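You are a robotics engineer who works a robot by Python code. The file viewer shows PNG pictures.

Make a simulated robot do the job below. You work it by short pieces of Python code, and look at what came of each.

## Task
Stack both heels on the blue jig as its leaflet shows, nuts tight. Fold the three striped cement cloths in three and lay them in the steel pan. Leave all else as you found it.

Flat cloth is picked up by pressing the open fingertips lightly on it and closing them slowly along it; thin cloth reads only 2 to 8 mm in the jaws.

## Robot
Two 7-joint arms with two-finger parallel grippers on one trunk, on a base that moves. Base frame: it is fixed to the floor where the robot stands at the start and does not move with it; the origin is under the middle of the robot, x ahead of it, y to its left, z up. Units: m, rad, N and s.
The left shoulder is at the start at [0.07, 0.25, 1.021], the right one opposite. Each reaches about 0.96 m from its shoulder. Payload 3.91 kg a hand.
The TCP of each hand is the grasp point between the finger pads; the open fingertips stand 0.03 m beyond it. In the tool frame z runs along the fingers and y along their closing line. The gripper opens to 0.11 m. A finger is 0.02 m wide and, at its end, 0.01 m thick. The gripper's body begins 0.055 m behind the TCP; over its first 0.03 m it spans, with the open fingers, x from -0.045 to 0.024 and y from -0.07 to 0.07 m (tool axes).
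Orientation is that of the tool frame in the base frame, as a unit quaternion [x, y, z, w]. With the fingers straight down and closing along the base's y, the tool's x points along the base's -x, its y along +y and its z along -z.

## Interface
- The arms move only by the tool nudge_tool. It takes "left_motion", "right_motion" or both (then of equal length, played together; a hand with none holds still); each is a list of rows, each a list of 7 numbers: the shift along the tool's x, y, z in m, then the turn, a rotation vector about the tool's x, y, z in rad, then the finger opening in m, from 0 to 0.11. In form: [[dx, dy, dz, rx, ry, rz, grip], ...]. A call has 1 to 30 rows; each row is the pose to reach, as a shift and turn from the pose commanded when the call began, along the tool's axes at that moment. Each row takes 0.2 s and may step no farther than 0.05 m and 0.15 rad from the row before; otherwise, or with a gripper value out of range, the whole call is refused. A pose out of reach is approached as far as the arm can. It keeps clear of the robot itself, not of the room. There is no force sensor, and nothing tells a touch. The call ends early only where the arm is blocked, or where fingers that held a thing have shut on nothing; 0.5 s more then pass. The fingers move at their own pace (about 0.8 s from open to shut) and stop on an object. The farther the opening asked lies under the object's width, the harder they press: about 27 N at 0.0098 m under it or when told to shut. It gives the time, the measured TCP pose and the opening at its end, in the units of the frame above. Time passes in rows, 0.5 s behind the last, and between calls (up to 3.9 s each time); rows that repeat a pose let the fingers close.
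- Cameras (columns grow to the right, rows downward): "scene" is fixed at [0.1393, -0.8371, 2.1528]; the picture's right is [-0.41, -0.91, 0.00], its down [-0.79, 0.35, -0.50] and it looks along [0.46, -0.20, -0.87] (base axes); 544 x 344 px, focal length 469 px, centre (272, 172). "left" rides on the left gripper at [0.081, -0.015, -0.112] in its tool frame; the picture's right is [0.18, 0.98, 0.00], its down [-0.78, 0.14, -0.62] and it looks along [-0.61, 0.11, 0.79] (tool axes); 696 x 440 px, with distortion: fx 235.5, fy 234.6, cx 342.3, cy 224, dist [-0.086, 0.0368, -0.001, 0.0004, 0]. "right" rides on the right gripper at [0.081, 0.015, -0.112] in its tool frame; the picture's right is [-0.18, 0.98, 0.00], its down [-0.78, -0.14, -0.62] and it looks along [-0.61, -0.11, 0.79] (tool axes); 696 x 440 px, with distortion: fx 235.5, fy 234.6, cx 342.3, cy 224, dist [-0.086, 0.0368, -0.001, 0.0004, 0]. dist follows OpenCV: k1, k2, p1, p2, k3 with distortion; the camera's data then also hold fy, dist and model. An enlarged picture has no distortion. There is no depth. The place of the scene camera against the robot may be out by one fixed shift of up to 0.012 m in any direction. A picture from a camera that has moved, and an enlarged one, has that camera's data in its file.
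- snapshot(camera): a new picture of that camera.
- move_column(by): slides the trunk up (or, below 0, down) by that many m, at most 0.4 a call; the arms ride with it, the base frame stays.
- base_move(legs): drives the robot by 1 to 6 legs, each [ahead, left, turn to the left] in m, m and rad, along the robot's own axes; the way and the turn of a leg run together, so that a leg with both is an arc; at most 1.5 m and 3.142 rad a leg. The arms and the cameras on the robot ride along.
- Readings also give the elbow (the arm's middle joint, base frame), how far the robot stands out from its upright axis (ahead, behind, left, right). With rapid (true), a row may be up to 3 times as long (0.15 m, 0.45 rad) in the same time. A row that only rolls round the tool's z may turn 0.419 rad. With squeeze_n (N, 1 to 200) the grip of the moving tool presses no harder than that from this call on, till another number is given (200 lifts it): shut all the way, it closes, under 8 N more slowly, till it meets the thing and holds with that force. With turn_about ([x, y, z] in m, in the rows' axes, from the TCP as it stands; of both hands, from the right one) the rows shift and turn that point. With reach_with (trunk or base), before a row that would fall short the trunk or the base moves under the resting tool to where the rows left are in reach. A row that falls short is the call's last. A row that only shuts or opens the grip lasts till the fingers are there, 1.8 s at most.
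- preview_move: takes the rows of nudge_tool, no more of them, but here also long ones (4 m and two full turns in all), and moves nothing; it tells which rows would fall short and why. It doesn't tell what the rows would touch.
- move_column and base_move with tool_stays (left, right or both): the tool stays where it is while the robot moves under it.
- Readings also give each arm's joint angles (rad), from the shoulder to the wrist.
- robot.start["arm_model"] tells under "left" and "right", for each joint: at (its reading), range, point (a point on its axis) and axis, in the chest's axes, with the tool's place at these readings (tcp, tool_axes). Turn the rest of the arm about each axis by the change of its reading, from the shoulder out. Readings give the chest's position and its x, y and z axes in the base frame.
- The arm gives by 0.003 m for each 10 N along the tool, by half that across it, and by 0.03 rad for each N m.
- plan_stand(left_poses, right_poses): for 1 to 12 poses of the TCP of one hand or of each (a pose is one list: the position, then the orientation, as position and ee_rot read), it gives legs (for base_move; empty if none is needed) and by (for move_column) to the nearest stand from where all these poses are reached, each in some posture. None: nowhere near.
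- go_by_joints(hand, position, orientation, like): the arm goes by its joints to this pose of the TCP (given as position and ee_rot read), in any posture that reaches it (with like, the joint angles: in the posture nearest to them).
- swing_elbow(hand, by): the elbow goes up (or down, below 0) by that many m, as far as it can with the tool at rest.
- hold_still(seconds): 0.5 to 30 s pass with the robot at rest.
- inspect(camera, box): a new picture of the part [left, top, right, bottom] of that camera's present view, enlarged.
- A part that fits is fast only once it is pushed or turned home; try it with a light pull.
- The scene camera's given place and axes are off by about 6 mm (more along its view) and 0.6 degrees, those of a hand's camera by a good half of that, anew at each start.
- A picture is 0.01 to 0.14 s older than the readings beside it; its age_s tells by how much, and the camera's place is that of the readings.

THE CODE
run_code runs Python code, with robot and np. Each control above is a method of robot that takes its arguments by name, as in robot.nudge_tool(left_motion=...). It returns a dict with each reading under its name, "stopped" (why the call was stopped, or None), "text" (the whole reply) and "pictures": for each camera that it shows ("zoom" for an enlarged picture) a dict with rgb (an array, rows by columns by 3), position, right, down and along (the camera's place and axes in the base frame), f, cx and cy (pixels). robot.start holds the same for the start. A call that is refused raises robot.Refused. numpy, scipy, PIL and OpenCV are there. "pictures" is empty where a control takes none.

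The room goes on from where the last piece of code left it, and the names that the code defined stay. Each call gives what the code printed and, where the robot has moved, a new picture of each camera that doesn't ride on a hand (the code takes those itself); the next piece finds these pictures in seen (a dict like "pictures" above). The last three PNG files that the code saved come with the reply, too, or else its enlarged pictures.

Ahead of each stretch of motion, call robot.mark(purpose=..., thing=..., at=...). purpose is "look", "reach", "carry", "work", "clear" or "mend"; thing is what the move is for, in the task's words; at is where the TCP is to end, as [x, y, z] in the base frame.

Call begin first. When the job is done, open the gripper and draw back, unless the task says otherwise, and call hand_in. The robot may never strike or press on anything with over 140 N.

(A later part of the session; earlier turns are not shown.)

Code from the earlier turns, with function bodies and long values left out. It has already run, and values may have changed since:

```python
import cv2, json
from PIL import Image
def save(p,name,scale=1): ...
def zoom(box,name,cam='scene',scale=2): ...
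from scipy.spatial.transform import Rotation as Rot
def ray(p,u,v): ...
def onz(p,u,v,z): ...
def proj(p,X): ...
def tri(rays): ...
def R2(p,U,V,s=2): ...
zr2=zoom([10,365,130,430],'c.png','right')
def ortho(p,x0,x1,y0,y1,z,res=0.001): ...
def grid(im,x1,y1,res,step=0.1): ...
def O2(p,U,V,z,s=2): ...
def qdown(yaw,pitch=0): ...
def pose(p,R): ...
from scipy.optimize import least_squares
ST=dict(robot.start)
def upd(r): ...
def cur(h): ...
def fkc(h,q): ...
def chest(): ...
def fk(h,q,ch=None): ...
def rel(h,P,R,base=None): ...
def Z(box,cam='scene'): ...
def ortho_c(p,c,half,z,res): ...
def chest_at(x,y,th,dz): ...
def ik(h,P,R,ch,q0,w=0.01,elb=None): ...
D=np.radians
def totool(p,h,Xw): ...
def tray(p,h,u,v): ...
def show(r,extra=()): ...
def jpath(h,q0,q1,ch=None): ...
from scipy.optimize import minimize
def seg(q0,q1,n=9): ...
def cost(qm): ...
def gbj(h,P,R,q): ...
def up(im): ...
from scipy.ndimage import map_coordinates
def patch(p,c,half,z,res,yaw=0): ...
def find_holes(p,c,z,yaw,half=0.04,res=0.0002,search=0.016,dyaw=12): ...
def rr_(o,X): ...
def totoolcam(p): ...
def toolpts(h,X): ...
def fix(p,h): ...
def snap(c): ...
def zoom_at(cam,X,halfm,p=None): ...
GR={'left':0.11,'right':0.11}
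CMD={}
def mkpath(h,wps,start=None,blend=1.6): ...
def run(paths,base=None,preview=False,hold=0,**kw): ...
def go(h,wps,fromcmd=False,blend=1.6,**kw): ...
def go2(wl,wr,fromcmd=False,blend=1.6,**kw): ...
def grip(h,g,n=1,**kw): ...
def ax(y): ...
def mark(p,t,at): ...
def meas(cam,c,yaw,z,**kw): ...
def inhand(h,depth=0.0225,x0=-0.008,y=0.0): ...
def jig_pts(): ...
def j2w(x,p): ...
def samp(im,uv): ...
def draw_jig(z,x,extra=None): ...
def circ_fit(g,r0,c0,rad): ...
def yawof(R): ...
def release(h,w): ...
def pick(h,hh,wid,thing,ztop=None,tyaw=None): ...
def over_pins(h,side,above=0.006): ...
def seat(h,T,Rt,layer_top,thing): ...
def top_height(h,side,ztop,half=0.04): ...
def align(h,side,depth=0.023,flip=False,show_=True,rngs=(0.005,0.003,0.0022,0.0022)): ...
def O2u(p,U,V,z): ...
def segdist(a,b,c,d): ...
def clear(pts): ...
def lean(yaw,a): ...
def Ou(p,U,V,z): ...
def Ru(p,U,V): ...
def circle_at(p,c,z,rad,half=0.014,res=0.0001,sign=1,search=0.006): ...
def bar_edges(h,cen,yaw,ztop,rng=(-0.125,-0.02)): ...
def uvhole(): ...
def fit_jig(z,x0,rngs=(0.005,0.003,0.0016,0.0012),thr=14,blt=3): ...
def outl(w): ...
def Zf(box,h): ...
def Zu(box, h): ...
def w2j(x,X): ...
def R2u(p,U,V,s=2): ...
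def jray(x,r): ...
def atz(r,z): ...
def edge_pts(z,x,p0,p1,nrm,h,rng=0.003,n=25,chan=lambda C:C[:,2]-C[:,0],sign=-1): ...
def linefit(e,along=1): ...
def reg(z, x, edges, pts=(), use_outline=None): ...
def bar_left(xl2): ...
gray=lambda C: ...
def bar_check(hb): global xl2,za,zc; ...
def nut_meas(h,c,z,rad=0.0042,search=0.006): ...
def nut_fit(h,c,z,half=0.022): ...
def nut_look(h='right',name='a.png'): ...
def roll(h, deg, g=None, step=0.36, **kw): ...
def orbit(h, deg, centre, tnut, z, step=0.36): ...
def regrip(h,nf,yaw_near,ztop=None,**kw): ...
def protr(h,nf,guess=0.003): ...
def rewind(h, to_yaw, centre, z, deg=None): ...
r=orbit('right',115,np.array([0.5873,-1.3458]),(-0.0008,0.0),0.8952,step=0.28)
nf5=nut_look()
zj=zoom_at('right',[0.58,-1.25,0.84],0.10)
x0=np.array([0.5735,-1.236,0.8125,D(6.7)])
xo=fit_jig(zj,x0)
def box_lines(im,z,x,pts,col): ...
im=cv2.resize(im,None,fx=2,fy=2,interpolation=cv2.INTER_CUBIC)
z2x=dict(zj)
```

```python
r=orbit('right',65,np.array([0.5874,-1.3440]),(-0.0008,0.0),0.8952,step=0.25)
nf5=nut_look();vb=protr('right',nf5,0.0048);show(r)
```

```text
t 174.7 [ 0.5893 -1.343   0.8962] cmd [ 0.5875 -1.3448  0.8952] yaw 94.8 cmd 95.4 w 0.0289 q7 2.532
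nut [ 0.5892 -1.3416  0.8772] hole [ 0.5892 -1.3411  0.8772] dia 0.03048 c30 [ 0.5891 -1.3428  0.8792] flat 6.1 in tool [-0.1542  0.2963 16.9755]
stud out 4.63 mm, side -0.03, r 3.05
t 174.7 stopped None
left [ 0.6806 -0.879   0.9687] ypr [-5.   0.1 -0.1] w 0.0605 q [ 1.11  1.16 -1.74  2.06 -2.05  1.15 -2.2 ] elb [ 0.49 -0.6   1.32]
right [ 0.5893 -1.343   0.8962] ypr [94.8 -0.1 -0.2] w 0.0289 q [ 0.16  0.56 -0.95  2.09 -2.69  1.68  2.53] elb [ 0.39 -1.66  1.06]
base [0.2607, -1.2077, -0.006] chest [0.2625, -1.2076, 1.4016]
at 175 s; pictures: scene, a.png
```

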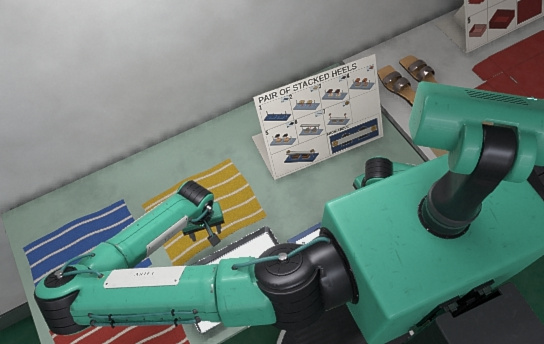

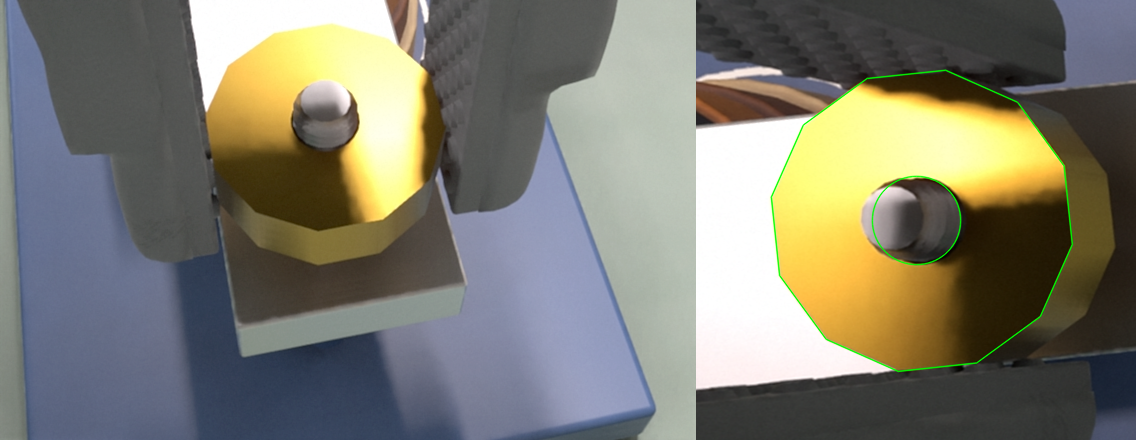

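```python
rewind('right',36,None,0.8955)
nf5=nut_look();vb=protr('right',nf5,0.0047)
T=regrip('right',nf5,40)
r=roll('right',105,step=0.28)
nf5=nut_look();vb=protr('right',nf5,0.005);show(r)
```

```text
t 179.2 [ 0.5899 -1.3432  0.8949] yaw 35.6 cmd 36.0 w 0.0429 q7 -1.929
nut [ 0.5877 -1.3479  0.8759] hole [ 0.5882 -1.3477  0.8759] dia 0.03005 c30 [ 0.5876 -1.348   0.8761] flat 6.6 in tool [ 4.6501 -2.4841 18.7817]
stud out 4.93 mm, side -0.05, r 3.11
gripped [ 0.5877 -1.348   0.8948] cmd [ 0.5877 -1.3479  0.895 ] 36.5 0.0273
t 182.7 [ 0.5879 -1.3468  0.8951] yaw -68.7 cmd -68.4 w 0.0269 q7 -0.382
nut [ 0.5874 -1.3477  0.8761] hole [ 0.5874 -1.3477  0.8761] dia 0.03002 c30 [ 0.5874 -1.3477  0.8762] flat 28.5 in tool [-0.5997 -0.6813 18.9014]
stud out 5.26 mm, side 0.03, r 3.11
t 182.7 stopped None
left [ 0.68   -0.8796  0.969 ] ypr [-5.   0.1 -0.1] w 0.0605 q [ 1.11  1.16 -1.74  2.06 -2.05  1.15 -2.2 ] elb [ 0.49 -0.6   1.32]
right [ 0.5879 -1.3468  0.8951] ypr [-68.7  -0.1  -0.3] w 0.0269 q [ 0.88  0.69 -1.8   2.08 -2.39  1.32 -0.38] elb [ 0.57 -1.7   1.2 ]
base [0.2607, -1.2077, -0.006] chest [0.2621, -1.2085, 1.4025]
at 183 s; pictures: scene, a.png
```

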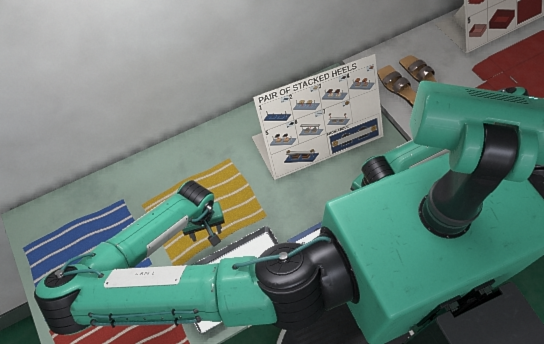

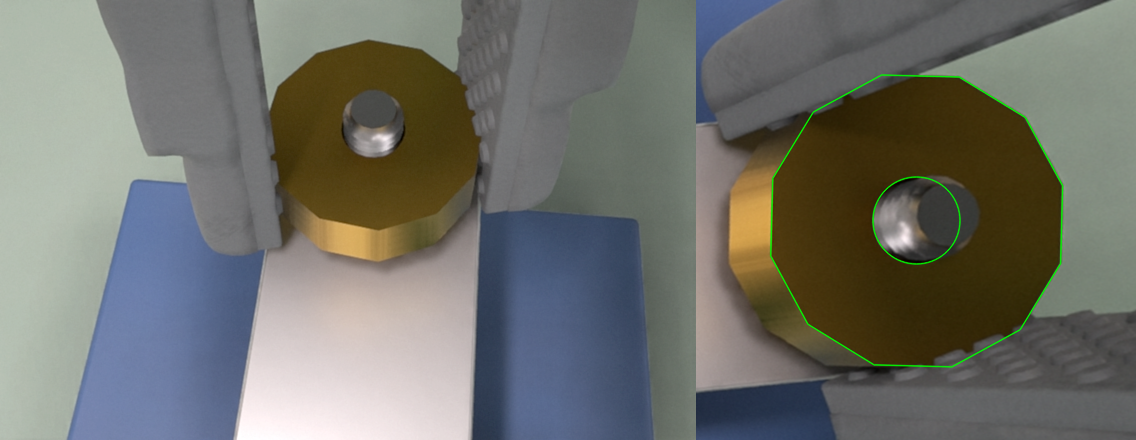

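```python
r=orbit('right',135,np.array([0.5878,-1.3452]),(-0.0005,-0.0002),0.8945,step=0.28)
nf5=nut_look();vb=protr('right',nf5,0.0055);show(r)
```

```text
t 185.5 [ 0.5881 -1.3438  0.8959] cmd [ 0.5882 -1.3456  0.8945] yaw 156.5 cmd 156.6 w 0.0269 q7 1.662
nut [ 0.5864 -1.3435  0.8769] hole [ 0.5864 -1.3434  0.8769] dia 0.03013 c30 [ 0.5867 -1.3436  0.8775] flat 14.2 in tool [-1.3078  0.4222 18.4537]
stud out 5.64 mm, side 0.11, r 3.13
t 185.5 stopped None
left [ 0.6799 -0.8794  0.9691] ypr [-5.   0.1 -0.1] w 0.0605 q [ 1.11  1.16 -1.74  2.06 -2.05  1.15 -2.2 ] elb [ 0.49 -0.6   1.32]
right [ 0.5881 -1.3438  0.8959] ypr [156.5  -0.2   0. ] w 0.0269 q [ 0.4   0.66 -1.24  2.08 -2.55  1.57  1.66] elb [ 0.46 -1.69  1.1 ]
base [0.2607, -1.2077, -0.006] chest [0.2618, -1.2087, 1.402]
at 185 s; pictures: scene, a.png
```

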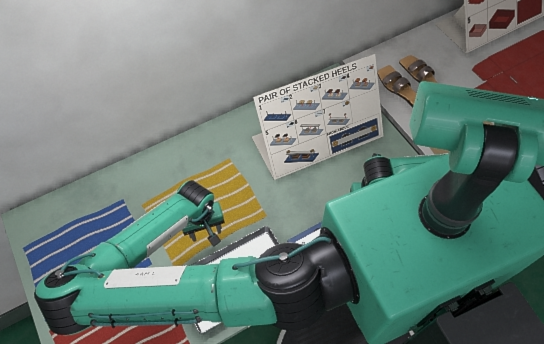

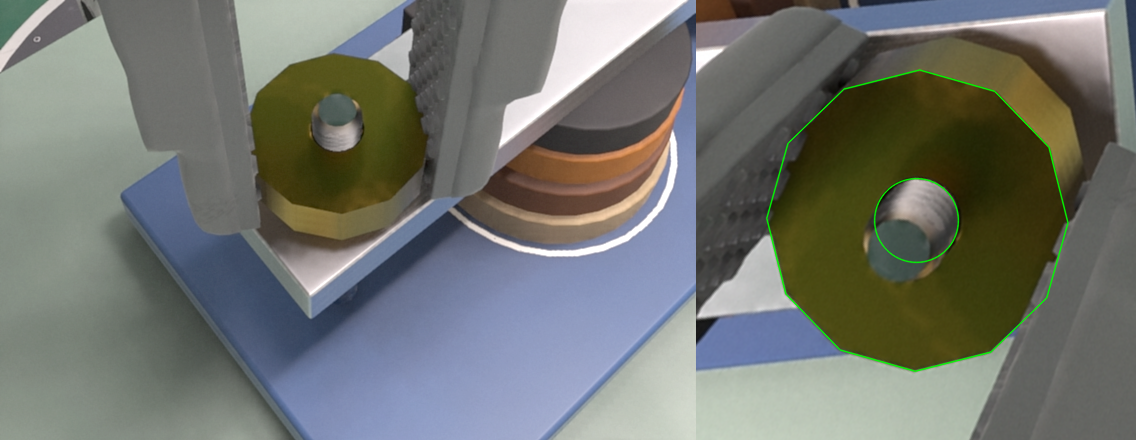

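```python
sc_=5;u0,v0=20,190
im=cv2.resize(zr2['rgb'][v0:v0+90,u0:u0+130],None,fx=sc_*2,fy=sc_*2,interpolation=cv2.INTER_CUBIC)
top=onz(zr2,(150.5)/2-.5,(493.5)/2-.5,0.8086);th=np.linspace(0,2*np.pi,60)
for dz,rad,col in((0,0.0148,(255,0,0)),(0.009,0.0148,(0,255,0)),(0.010,0.0148,(0,255,255)),(0.013,0.008,(255,0,255)),(0.015,0.008,(0,0,255))):
    uv=proj(zr2,top+np.c_[rad*np.cos(th),rad*np.sin(th),np.full(60,-dz)]);uv=(uv-[u0,v0]+.5)*sc_*2-.5
    cv2.polylines(im,[np.round(uv*8).astype(np.int32)],True,col,1,cv2.LINE_AA,3)
Image.fromarray(im).save('a.png')
zj=zoom_at('right',[0.58,-1.25,0.84],0.10);xo=fit_jig(zj,xo)
im=cv2.resize(zj['rgb'],None,fx=2,fy=2,interpolation=cv2.INTER_CUBIC);z2x=dict(zj);z2x.update(f=zj['f']*2,cx=zj['cx']*2+.5,cy=zj['cy']*2+.5)
box_lines(im,z2x,xo,[[0.0158,-0.128,0.05],[0.0158,0.128,0.05],[0.0158,0.128,0.04],[0.0158,-0.128,0.04]],(255,0,0))
box_lines(im,z2x,xo,[[0.0504,-0.134,0],[0.0504,0.134,0],[-0.049,0.134,0],[-0.049,-0.134,0]],(0,255,0))
Image.fromarray(up(im)).save('b.png')
```

```text
jig [ 0.5743 -1.2344  0.8142] 5.94 n 35 med 0.055
at 185 s; pictures: a.png, b.png
```

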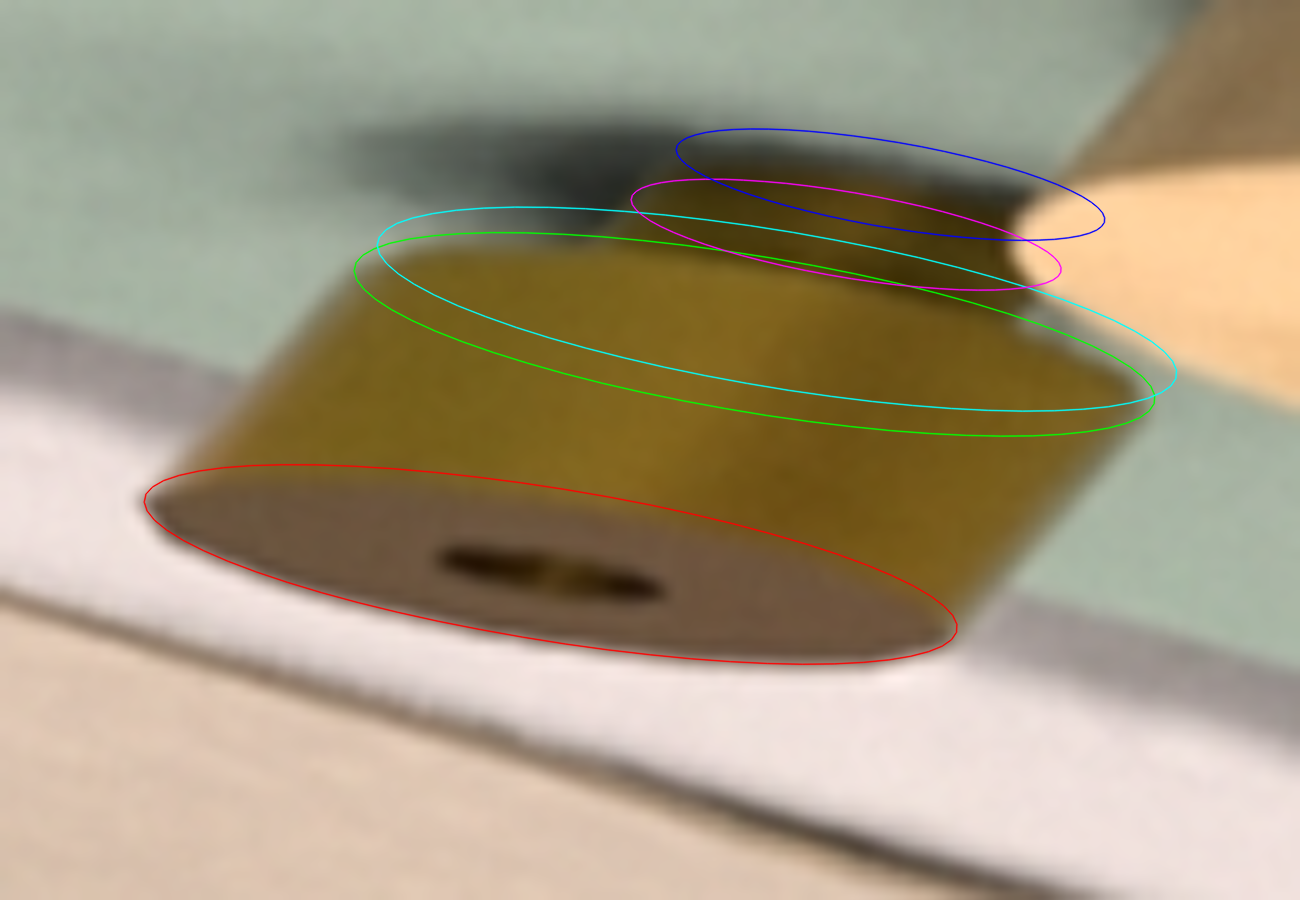

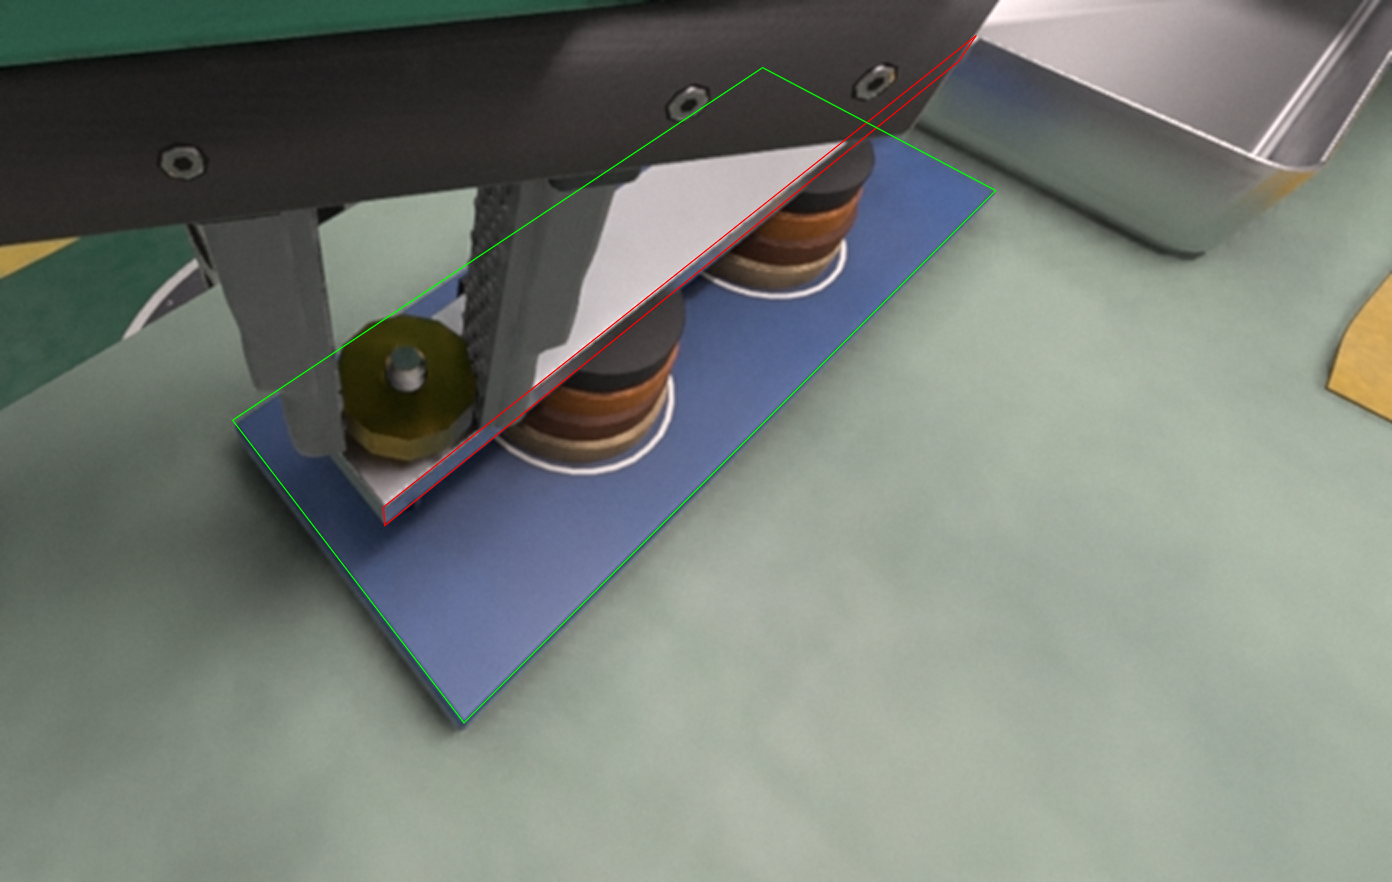

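```python
r=orbit('right',66,np.array([0.5878,-1.3432]),(-0.0006,0.0),0.8948,step=0.22)
nf5=nut_look();vb=protr('right',nf5,0.0058);show(r)
```

```text
t 187.6 [ 0.5897 -1.343   0.8964] cmd [ 0.5878 -1.3438  0.8948] yaw 90.4 cmd 90.6 w 0.0269 q7 2.588
nut [ 0.5893 -1.3423  0.8774] hole [ 0.5893 -1.3419  0.8774] dia 0.03018 c30 [ 0.5892 -1.3428  0.8782] flat 7.6 in tool [-0.2193  0.4828 18.2276]
stud out 5.85 mm, side 0.07, r 3.11
t 187.6 stopped None
left [ 0.6804 -0.8789  0.9688] ypr [-5.   0.1 -0.1] w 0.0605 q [ 1.11  1.16 -1.74  2.06 -2.05  1.15 -2.2 ] elb [ 0.49 -0.6   1.32]
right [ 0.5897 -1.343   0.8964] ypr [90.4 -0.1  0.1] w 0.0269 q [ 0.14  0.55 -0.93  2.08 -2.7   1.7   2.59] elb [ 0.39 -1.66  1.06]
base [0.2608, -1.2077, -0.006] chest [0.2626, -1.2075, 1.4018]
at 188 s; pictures: scene, a.png
```

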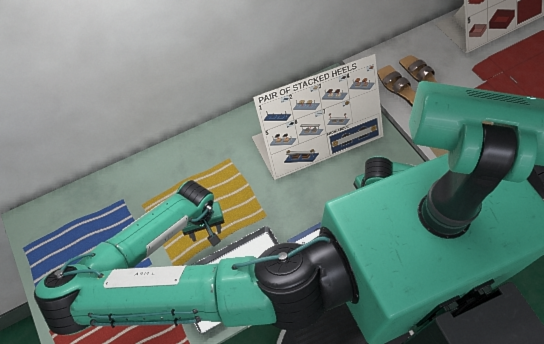

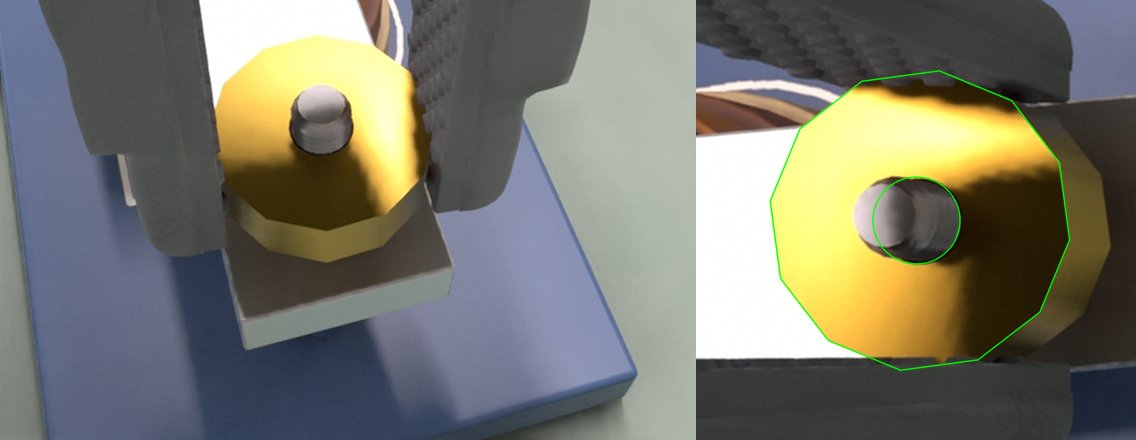

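```python
def regrip2(h,nf,ztop=None,**kw):
    c=(2*nf['c30']+nf['c'])/3;T=c.copy();T[2]=(ztop or c[2])+0.0188
    go(h,[(T,cur(h)[1],0.038,0.005)],blend=1.0);r=grip(h,0.012,**kw);P,R=cur(h);print('gripped',P,'cmd',T,np.degrees(yawof(R)).round(1),ST[h+'_width']);return T
rewind('right',45.4,None,0.895)
nf5=nut_look();vb=protr('right',nf5,0.0059)
T=regrip2('right',nf5)
r=roll('right',110,step=0.28)
nf5=nut_look();vb=protr('right',nf5,0.0062);show(r)
```

```text
t 191.9 [ 0.5893 -1.3439  0.8955] yaw 45.5 cmd 45.4 w 0.0433 q7 -2.101
nut [ 0.5866 -1.3484  0.8765] hole [ 0.587  -1.3481  0.8765] dia 0.02964 c30 [ 0.5873 -1.3479  0.8749] flat 8.4 in tool [ 4.1893 -1.3776 20.5518]
stud out 6.03 mm, side -0.03, r 3.16
gripped [ 0.5881 -1.3476  0.8938] cmd [ 0.5871 -1.348   0.8943] 45.5 0.0269
t 195.1 [ 0.5883 -1.3471  0.8941] yaw -64.4 cmd -64.5 w 0.0269 q7 -0.475
nut [ 0.5878 -1.3493  0.8751] hole [ 0.5883 -1.3501  0.8751] dia 0.03148 c30 [ 0.5869 -1.3457  0.8812] flat 23.4 in tool [ 1.8592 -0.6153 12.9507]
stud out 3.11 mm, side 0.23, r 2.99
t 195.1 stopped None
left [ 0.6802 -0.8798  0.9691] ypr [-5.   0.1 -0.1] w 0.0605 q [ 1.11  1.16 -1.74  2.06 -2.05  1.15 -2.2 ] elb [ 0.49 -0.6   1.32]
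right [ 0.5883 -1.3471  0.8941] ypr [-64.4   0.1  -0.3] w 0.0269 q [ 0.85  0.7  -1.76  2.08 -2.4   1.33 -0.48] elb [ 0.56 -1.7   1.19]
base [0.2607, -1.2077, -0.006] chest [0.2624, -1.209, 1.4016]
at 195 s; pictures: scene, a.png
```

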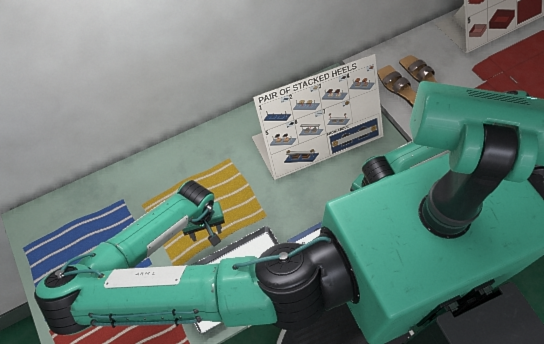

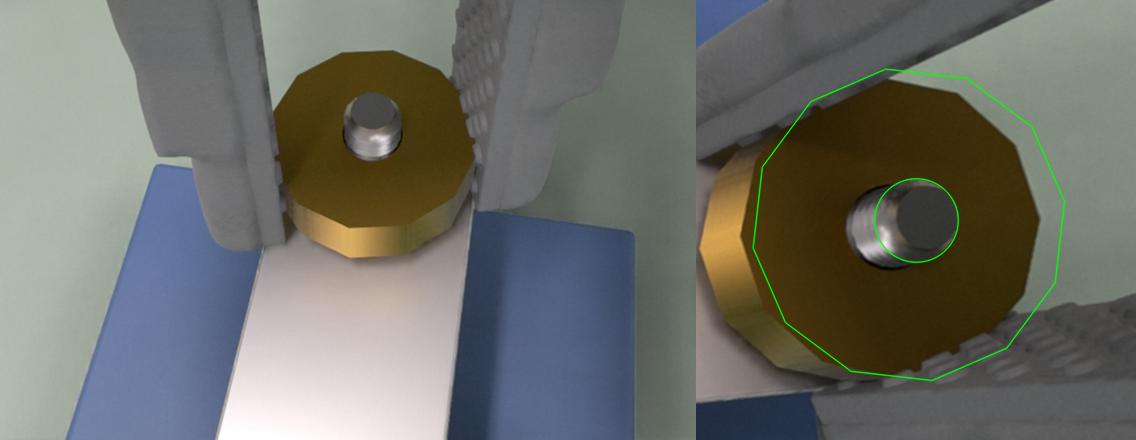

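```python
def nut_fit(h,c,z,half=0.024,search=40):
    zz=zoom_at(h,[c[0],c[1],z],0.026)
    res=0.0001;im,w=patch(zz,c,half,z,res,0);f32=im.astype(np.float32)+8;n=len(im)/2
    gold=cv2.GaussianBlur((f32[...,0]+f32[...,1]-2*f32[...,2])/f32.sum(2),(0,0),1.5);lg=cv2.GaussianBlur(np.log(f32.sum(2)),(0,0),1.5)
    kk=np.repeat(np.arange(12),7)*np.pi/6;tt=np.tile(np.linspace(-.2,.2,7),12)
    def sc(x,dd=2):
        a=x[3]+kk;nx,ny=np.cos(a),np.sin(a);t=tt*x[2]
        f=lambda G,d:map_coordinates(G,[x[0]-(x[2]+d)*nx+t*ny,x[1]-(x[2]+d)*ny-t*nx],order=1)
        return -np.mean(np.sqrt(np.maximum(f(gold,-dd)-f(gold,dd),0)+0.5*np.abs(f(lg,dd)-f(lg,-dd))+0.003))
    best=min((sc([n+i,n+j,r,D(a)],4),i,j,r,a) for i in range(-search,search+1,5) for j in range(-search,search+1,5) for r in (142,147) for a in range(0,30,5))
    x=np.array([n+best[1],n+best[2],best[3],D(best[4])])
    for dd in(3,2): x=minimize(sc,x,args=(dd,),method='Nelder-Mead',options=dict(xatol=.02,fatol=1e-6,initial_simplex=x+np.vstack([np.zeros(4),np.diag([2,2,2,.03])]))).x
    a=x[3]+np.pi/12+np.arange(12)*np.pi/6;rr=x[2]/np.cos(np.pi/12)
    cv2.polylines(im,[np.round(np.c_[x[1]-rr*np.sin(a),x[0]-rr*np.cos(a)]*8).astype(np.int32)],True,(0,255,0),1,cv2.LINE_AA,3)
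    o=np.array(zz['position']);cc=w(x[0],x[1]);k=0.015/(rr*res);c30=o+(cc-o)*k;P,R=cur(h)
    out=dict(c=cc,c30=c30,flat=x[3]%(np.pi/6),vis=im[20:460,20:460],t=R.inv().apply(c30-P),o=o,zoom=zz)
    print('nut',cc,'dia',round(2*rr*res,5),'c30',c30,'flat',np.degrees(out['flat']).round(1),'lag',((np.degrees(out['flat']-yawof(R))+15)%30-15).round(1),'in tool',out['t']*1000);return out
nf5=nut_look();vb=protr('right',nf5,0.0062)
```

```text
nut [ 0.5875 -1.3474  0.8751] dia 0.02989 c30 [ 0.5876 -1.3477  0.8746] flat 19.2 lag -6.3 in tool [-0.245  -0.7612 19.4845]
stud out 6.55 mm, side 0.01, r 3.15
at 195 s; pictures: a.png
```

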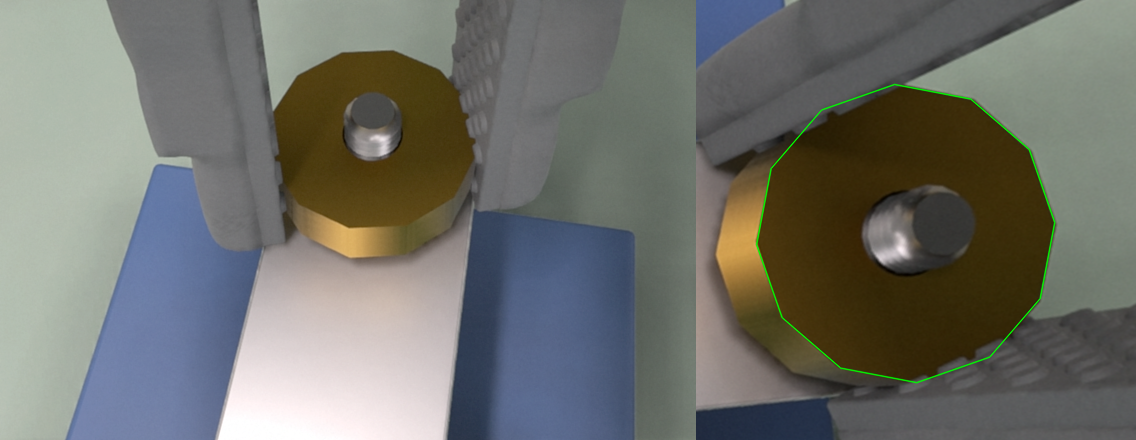

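```python
r=orbit('right',138,np.array([0.5880,-1.3453]),(-0.0003,-0.0002),0.8935,step=0.28)
nf5=nut_look();vb=protr('right',nf5,0.0067);show(r)
zj=zoom_at('right',[0.58,-1.25,0.84],0.10);xo=fit_jig(zj,xo)
im=cv2.resize(zj['rgb'],None,fx=2,fy=2,interpolation=cv2.INTER_CUBIC);z2x=dict(zj);z2x.update(f=zj['f']*2,cx=zj['cx']*2+.5,cy=zj['cy']*2+.5)
box_lines(im,z2x,xo,[[0.0158,-0.128,0.05],[0.0158,0.128,0.05],[0.0158,0.128,0.04],[0.0158,-0.128,0.04]],(255,0,0))
box_lines(im,z2x,xo,[[0.0504,-0.134,0],[0.0504,0.134,0],[-0.049,0.134,0],[-0.049,-0.134,0]],(0,255,0))
Image.fromarray(up(im)).save('b.png')
```

```text
t 197.9 [ 0.5878 -1.3436  0.8946] cmd [ 0.5882 -1.3456  0.8935] yaw 157.5 cmd 157.5 w 0.0269 q7 1.597
nut [ 0.5865 -1.3432  0.8756] dia 0.03007 c30 [ 0.5867 -1.3433  0.8759] flat 1.4 lag -6.1 in tool [-1.0232  0.1873 18.6878]
stud out 6.93 mm, side 0.03, r 3.16
t 197.9 stopped None
left [ 0.6802 -0.8792  0.9694] ypr [-5.   0.1 -0.1] w 0.0605 q [ 1.11  1.16 -1.74  2.06 -2.05  1.15 -2.2 ] elb [ 0.49 -0.6   1.32]
right [ 0.5878 -1.3436  0.8946] ypr [157.5  -0.4  -0. ] w 0.0269 q [ 0.34  0.65 -1.17  2.08 -2.57  1.59  1.6 ] elb [ 0.44 -1.69  1.09]
base [0.2607, -1.2077, -0.006] chest [0.2613, -1.2083, 1.4019]
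jig [ 0.5744 -1.2343  0.8145] 5.99 n 35 med 0.056
at 198 s; pictures: scene, a.png, b.png
```

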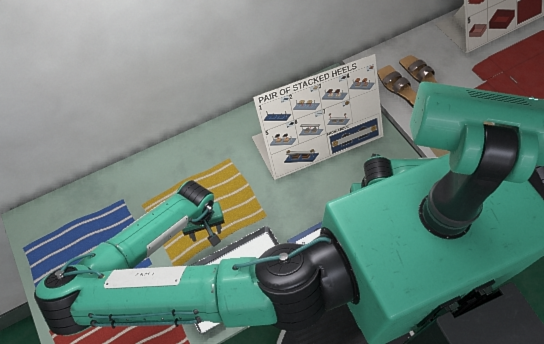

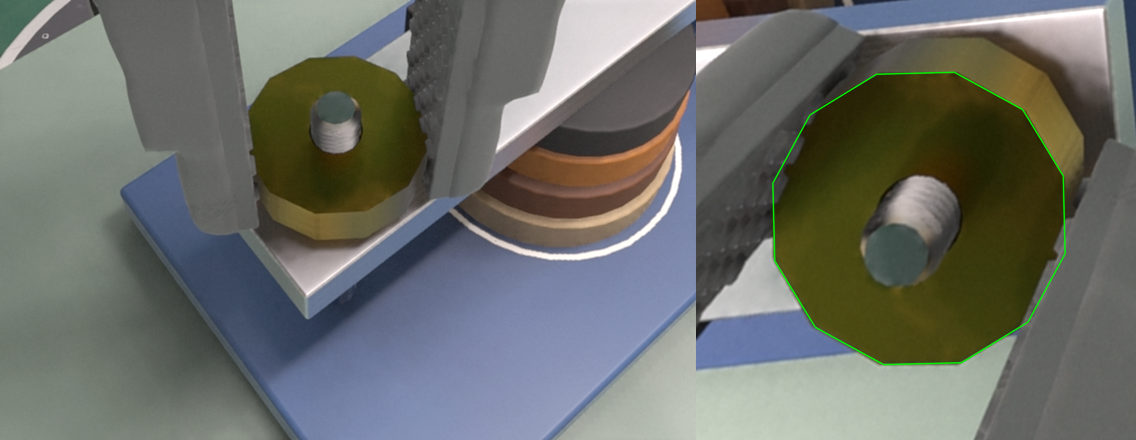

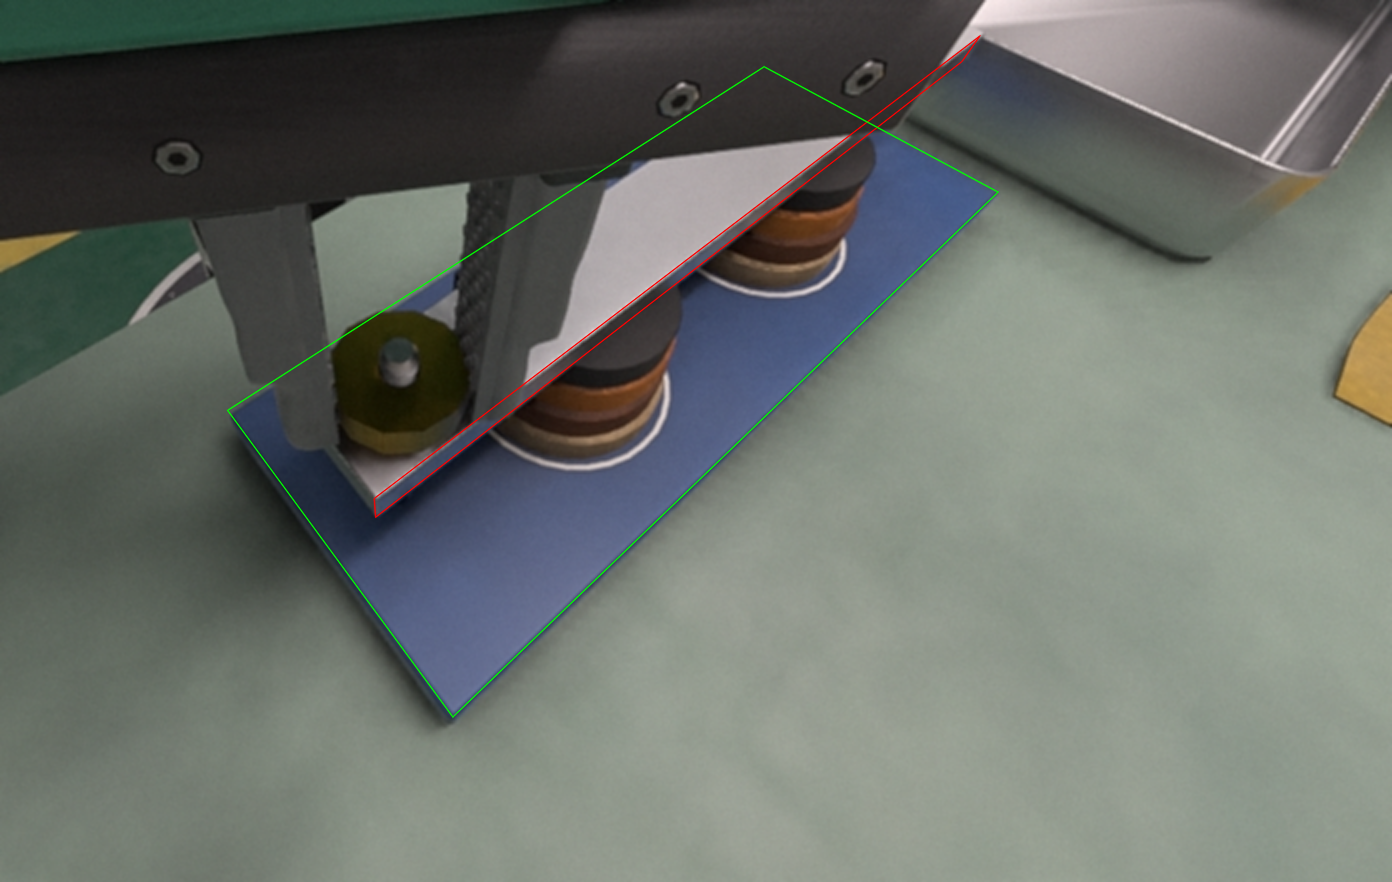

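```python
r=orbit('right',67,np.array([0.5880,-1.3430]),(-0.0006,0.0),0.8937,step=0.22)
nf5=nut_look();vb=protr('right',nf5,0.007);show(r)
```

```text
t 200.4 [ 0.5897 -1.3425  0.8948] cmd [ 0.588  -1.3436  0.8937] yaw 90.6 cmd 90.5 w 0.0269 q7 2.58
nut [ 0.5893 -1.342   0.8758] dia 0.03026 c30 [ 0.5892 -1.3427  0.8769] flat 21.9 lag -8.7 in tool [ 0.1941  0.3797 17.909 ]
stud out 7.06 mm, side 0.07, r 3.16
t 200.4 stopped None
left [ 0.6806 -0.8797  0.9692] ypr [-5.   0.1 -0.1] w 0.0605 q [ 1.11  1.16 -1.74  2.06 -2.05  1.15 -2.2 ] elb [ 0.49 -0.6   1.32]
right [ 0.5897 -1.3425  0.8948] ypr [90.6 -0.   0.3] w 0.0269 q [ 0.14  0.54 -0.92  2.08 -2.7   1.7   2.58] elb [ 0.39 -1.65  1.06]
base [0.2608, -1.2077, -0.006] chest [0.2623, -1.2087, 1.4015]
at 200 s; pictures: scene, a.png
```

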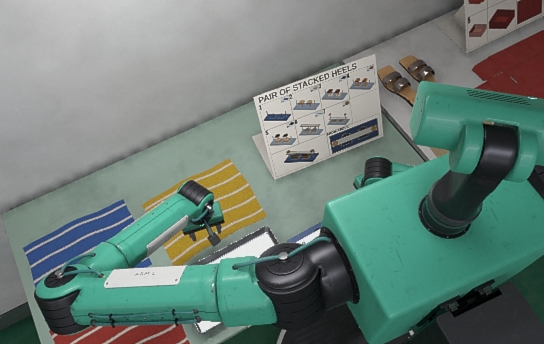

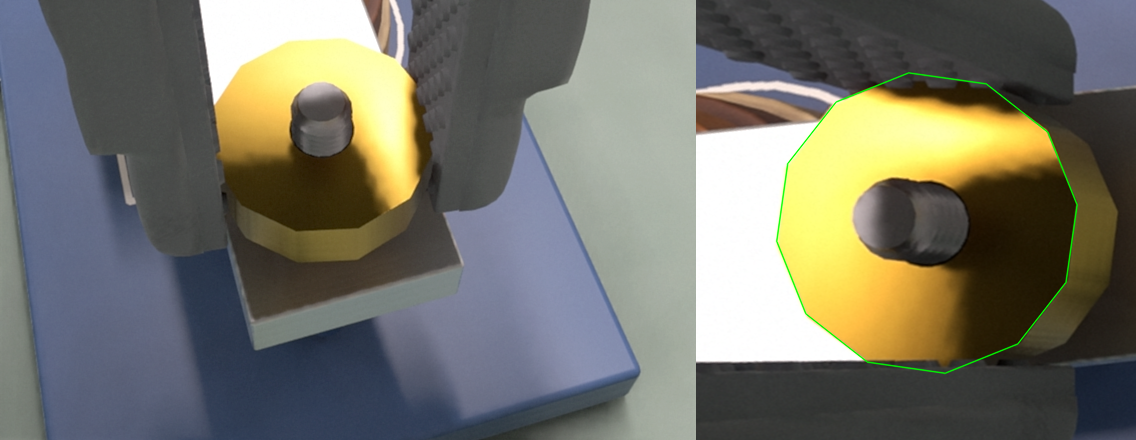

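```python
zA=zoom_at('right',cur('right')[0]+[0,0,-0.035],0.03);nfA=nf5
rewind('right',45.6,None,0.897)
P,R=cur('right');nf5=nut_fit('right',np.array([0.587,-1.348,0.874]),0.874);vb=protr('right',nf5,0.0071)
zB=zoom_at('right',[0.587,-1.352,0.862],0.03)
Image.fromarray(cv2.resize(up(zA['rgb']),None,fx=2,fy=2,interpolation=cv2.INTER_CUBIC)).save('a.png');Image.fromarray(cv2.resize(up(zB['rgb']),None,fx=2,fy=2,interpolation=cv2.INTER_CUBIC)).save('b.png')
```

```text
t 205.4 [ 0.5895 -1.3415  0.8961] yaw 45.6 cmd 45.6 w 0.0433 q7 -2.105
nut [ 0.5874 -1.3473  0.874 ] dia 0.02984 c30 [ 0.5877 -1.3471  0.8733] flat 23.4 lag 7.8 in tool [ 5.2194 -2.6865 22.8034]
stud out 7.29 mm, side -0.05, r 3.19
at 205 s; pictures: scene, a.png, b.png
```

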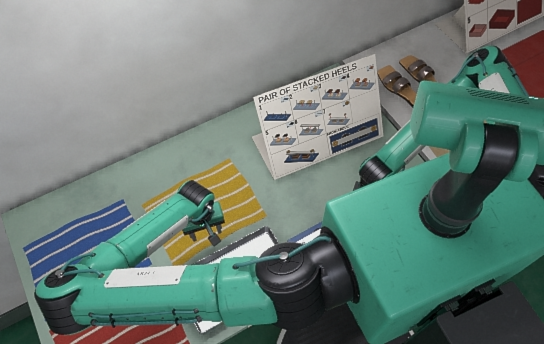

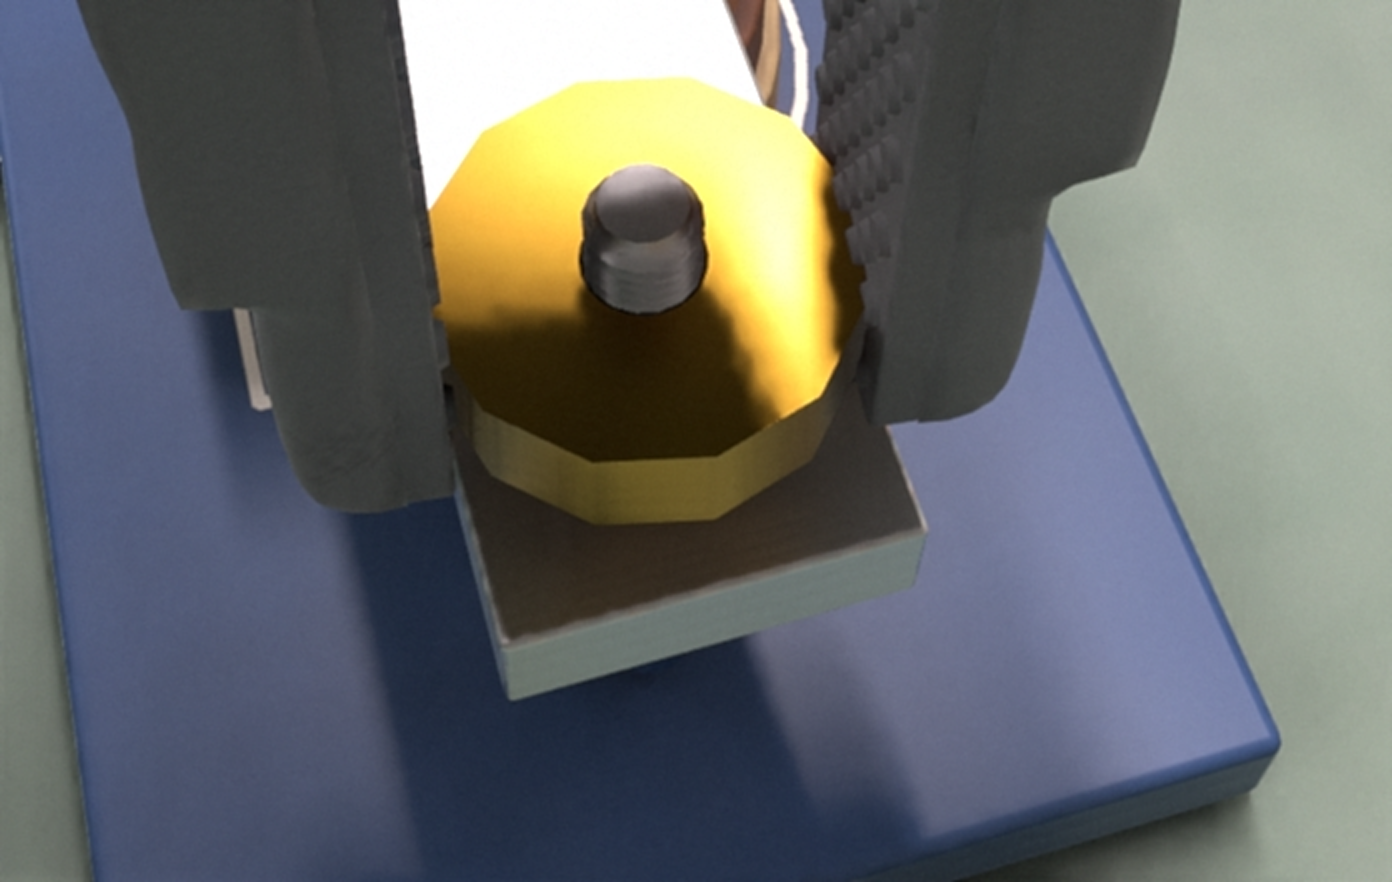

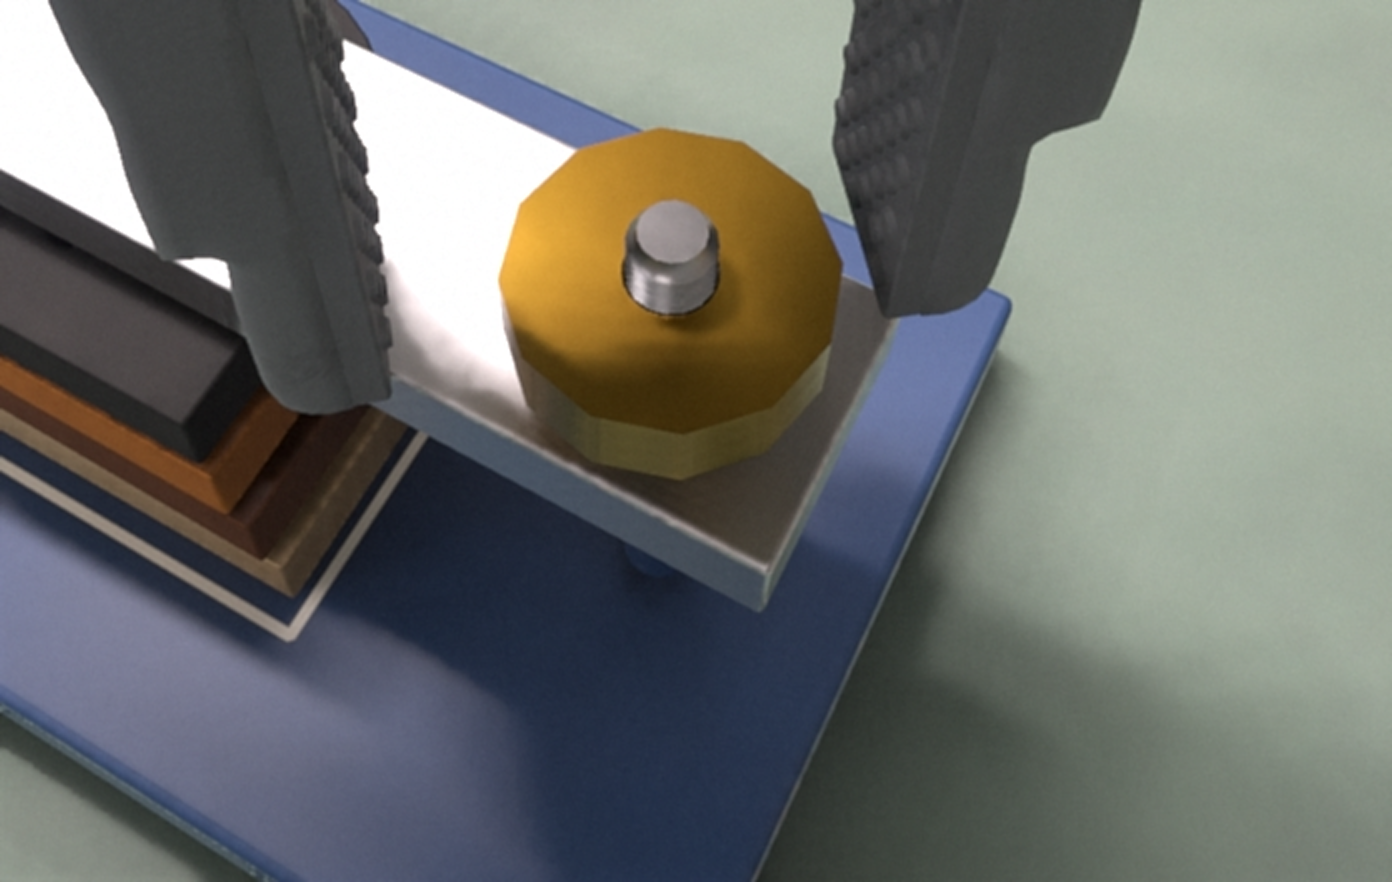

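```python
C_={'stud':((644,204),(673,232)),'barFt':((506,646),(766,571)),'barFb':((513,700),(761,611)),'barBt':((925,529),(893,322)),'jigBR':((1277,741),(1009,301)),'outl':((256,405),(289,637))}
RA={k:R2u(zA,*v[0]) for k,v in C_.items()};RBb={k:R2u(zB,*v[1]) for k,v in C_.items()}
RA['nut']=rr_(nfA['o'],nfA['c']);RBb['nut']=rr_(nf5['o'],nf5['c'])
def pts_(x):
    dR=Rot.from_rotvec(x[3:]);return {k:tri([(RA[k][0]+x[:3],dR.apply(RA[k][1])),RBb[k]]) for k in RA}
dA=np.linalg.norm(nfA['c30']-nfA['o'])
def f(x):
    p=pts_(x);r=[v[1][0]/0.0001 for v in p.values()]
    r+=list((p['nut'][0]-nf5['c30'])/0.0005);r+=[(p['outl'][0][2]-p['jigBR'][0][2])/0.0005];r+=list((p['stud'][0]-p['nut'][0])[:2]/0.0001)
    return np.r_[r,x[:3]/0.004,x[3:]/0.012]
s=least_squares(f,np.zeros(6)+1e-5,x_scale=[.001]*3+[.005]*3);p=pts_(s.x);print(s.x)
for k,v in p.items(): print(k,v[0],round(v[1][0]*1000,2),'h',((v[0][2]-p['outl'][0][2])*1000).round(1))
print(np.linalg.norm(p['barFt'][0]-p['barBt'][0]))
```

```text
[-0.0005 -0.004  -0.0038 -0.0035  0.006   0.0048]
stud [ 0.5876 -1.3474  0.8801] 0.16 h 69.1
barFt [ 0.5752 -1.3661  0.859 ] 0.09 h 48.0
barFb [ 0.575  -1.3663  0.8497] 0.01 h 38.7
barBt [ 0.604  -1.3621  0.8561] 0.55 h 45.1
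jigBR [ 0.6379 -1.3657  0.8109] 0.19 h -0.1
outl [ 0.5544 -1.3198  0.811 ] 0.06 h 0.0
nut [ 0.5876 -1.3473  0.8733] 0.15 h 62.3
0.029288130525149395
at 205 s; pictures: none, as the robot has not moved
```

```python
zj=Zu([60,90,400,310],'right');xo=fit_jig(zj,np.array([0.5735,-1.2385,0.811,D(6.7)]))
im=cv2.resize(zj['rgb'],None,fx=2,fy=2,interpolation=cv2.INTER_CUBIC);z2x=dict(zj);z2x.update(f=zj['f']*2,cx=zj['cx']*2+.5,cy=zj['cy']*2+.5)
im=(255*(im/255.)**0.75).astype(np.uint8)
box_lines(im,z2x,xo,[[-0.0142,-0.128,0.05],[-0.0142,0.128,0.05],[-0.0142,0.128,0.04],[-0.0142,-0.128,0.04]],(255,0,0))
for s_ in(-1,1): box_lines(im,z2x,xo,[[-0.025,s_*0.048-0.0233,0.04],[-0.025,s_*0.048+0.0233,0.04],[-0.025,s_*0.048+0.0233,0.03],[-0.025,s_*0.048-0.0233,0.03]],(0,255,0))
Image.fromarray(up(im)).save('b.png')
```

```text
jig [ 0.5729 -1.2384  0.8114] 6.74 n 61 med 0.01
at 205 s; pictures: b.png
```

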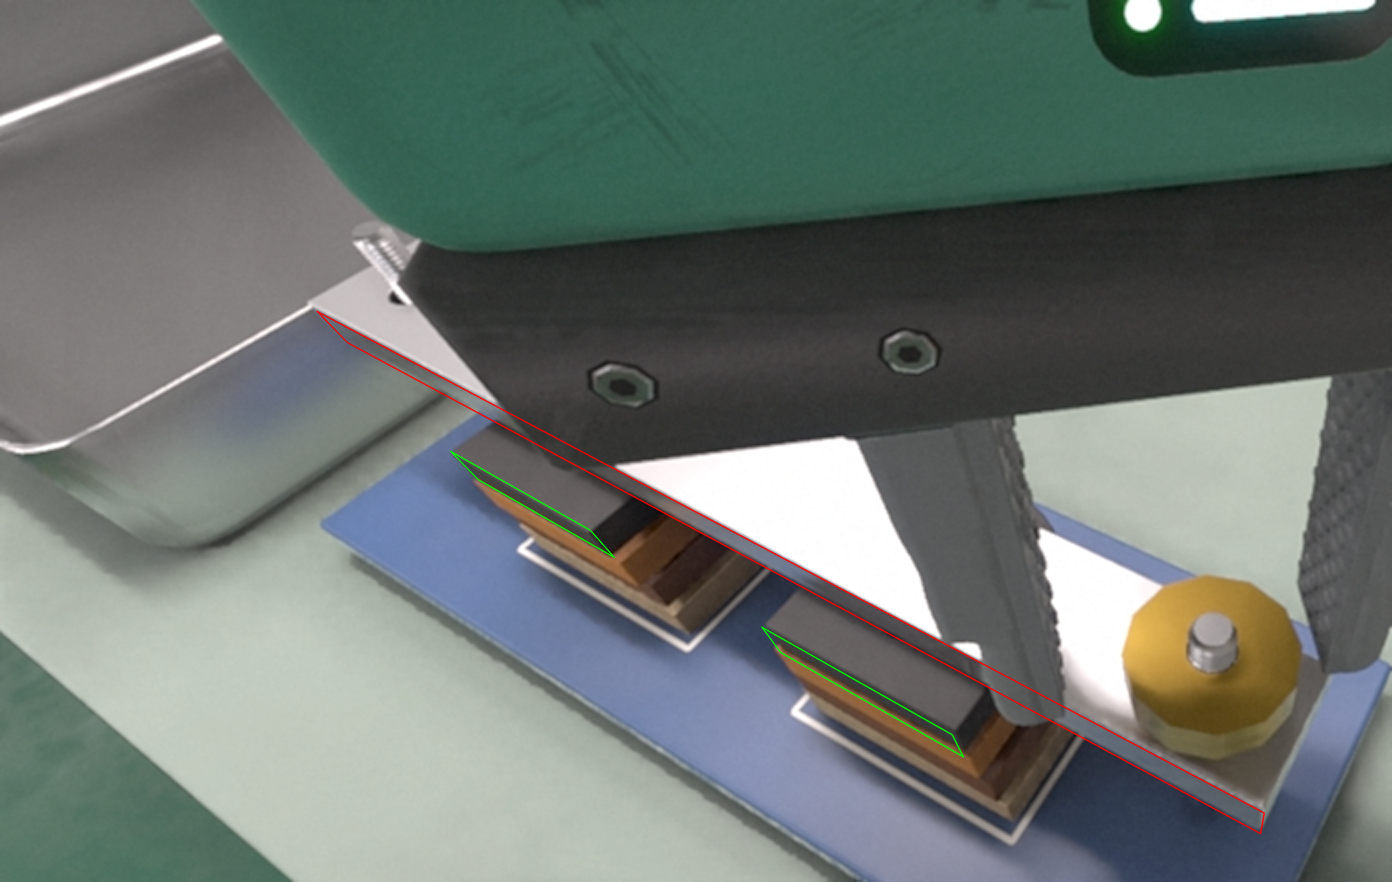

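```python
mark('mend','nut',[0.5877,-1.3471,0.895])
Pc,Rc=CMD['right'];T=np.array([0.5879,-1.3466,0.8945])
r=go('right',[(T,Rc,None,0.006)],fromcmd=True,blend=1.0)
r=roll('right',135)
nf5=nut_fit('right',np.array([0.5875,-1.347,0.874]),0.874)
print(cur('right')[0])
r=grip('right',0.012);print(ST['right_width'])
r=roll('right',-135,step=0.3)
nf5=nut_fit('right',np.array([0.5875,-1.347,0.874]),0.874);vb=protr('right',nf5,0.0067)
def bar_overlay():
    global xo
    zj=Zu([60,90,400,310],'right');xo=fit_jig(zj,xo)
    im=cv2.resize(zj['rgb'],None,fx=2,fy=2,interpolation=cv2.INTER_CUBIC);z2x=dict(zj);z2x.update(f=zj['f']*2,cx=zj['cx']*2+.5,cy=zj['cy']*2+.5)
    im=(255*(im/255.)**0.75).astype(np.uint8)
    box_lines(im,z2x,xo,[[-0.0142,-0.128,0.05],[-0.0142,0.128,0.05],[-0.0142,0.128,0.04],[-0.0142,-0.128,0.04]],(255,0,0))
    Image.fromarray(up(im)).save('b.png')
bar_overlay()
```

```text
t 208.4 [ 0.588  -1.3458  0.8938] yaw -89.6 cmd -89.4 w 0.0433 q7 -0.093
nut [ 0.5869 -1.3471  0.874 ] dia 0.03009 c30 [ 0.5869 -1.3469  0.8744] flat 23.3 lag -7.1 in tool [-1.015  -1.051  19.4008]
[ 0.588  -1.3458  0.8938]
0.0269
t 211.2 [ 0.5875 -1.3479  0.8934] yaw 45.5 cmd 45.6 w 0.0269 q7 -2.126
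nut [ 0.5877 -1.3473  0.874 ] dia 0.03 c30 [ 0.5877 -1.3473  0.874 ] flat 7.8 lag -7.7 in tool [-0.6733  0.317  19.3875]
stud out 6.72 mm, side -0.05, r 3.19
jig [ 0.5717 -1.2387  0.8117] 7.35 n 59 med 0.011
at 211 s; pictures: scene, b.png
```

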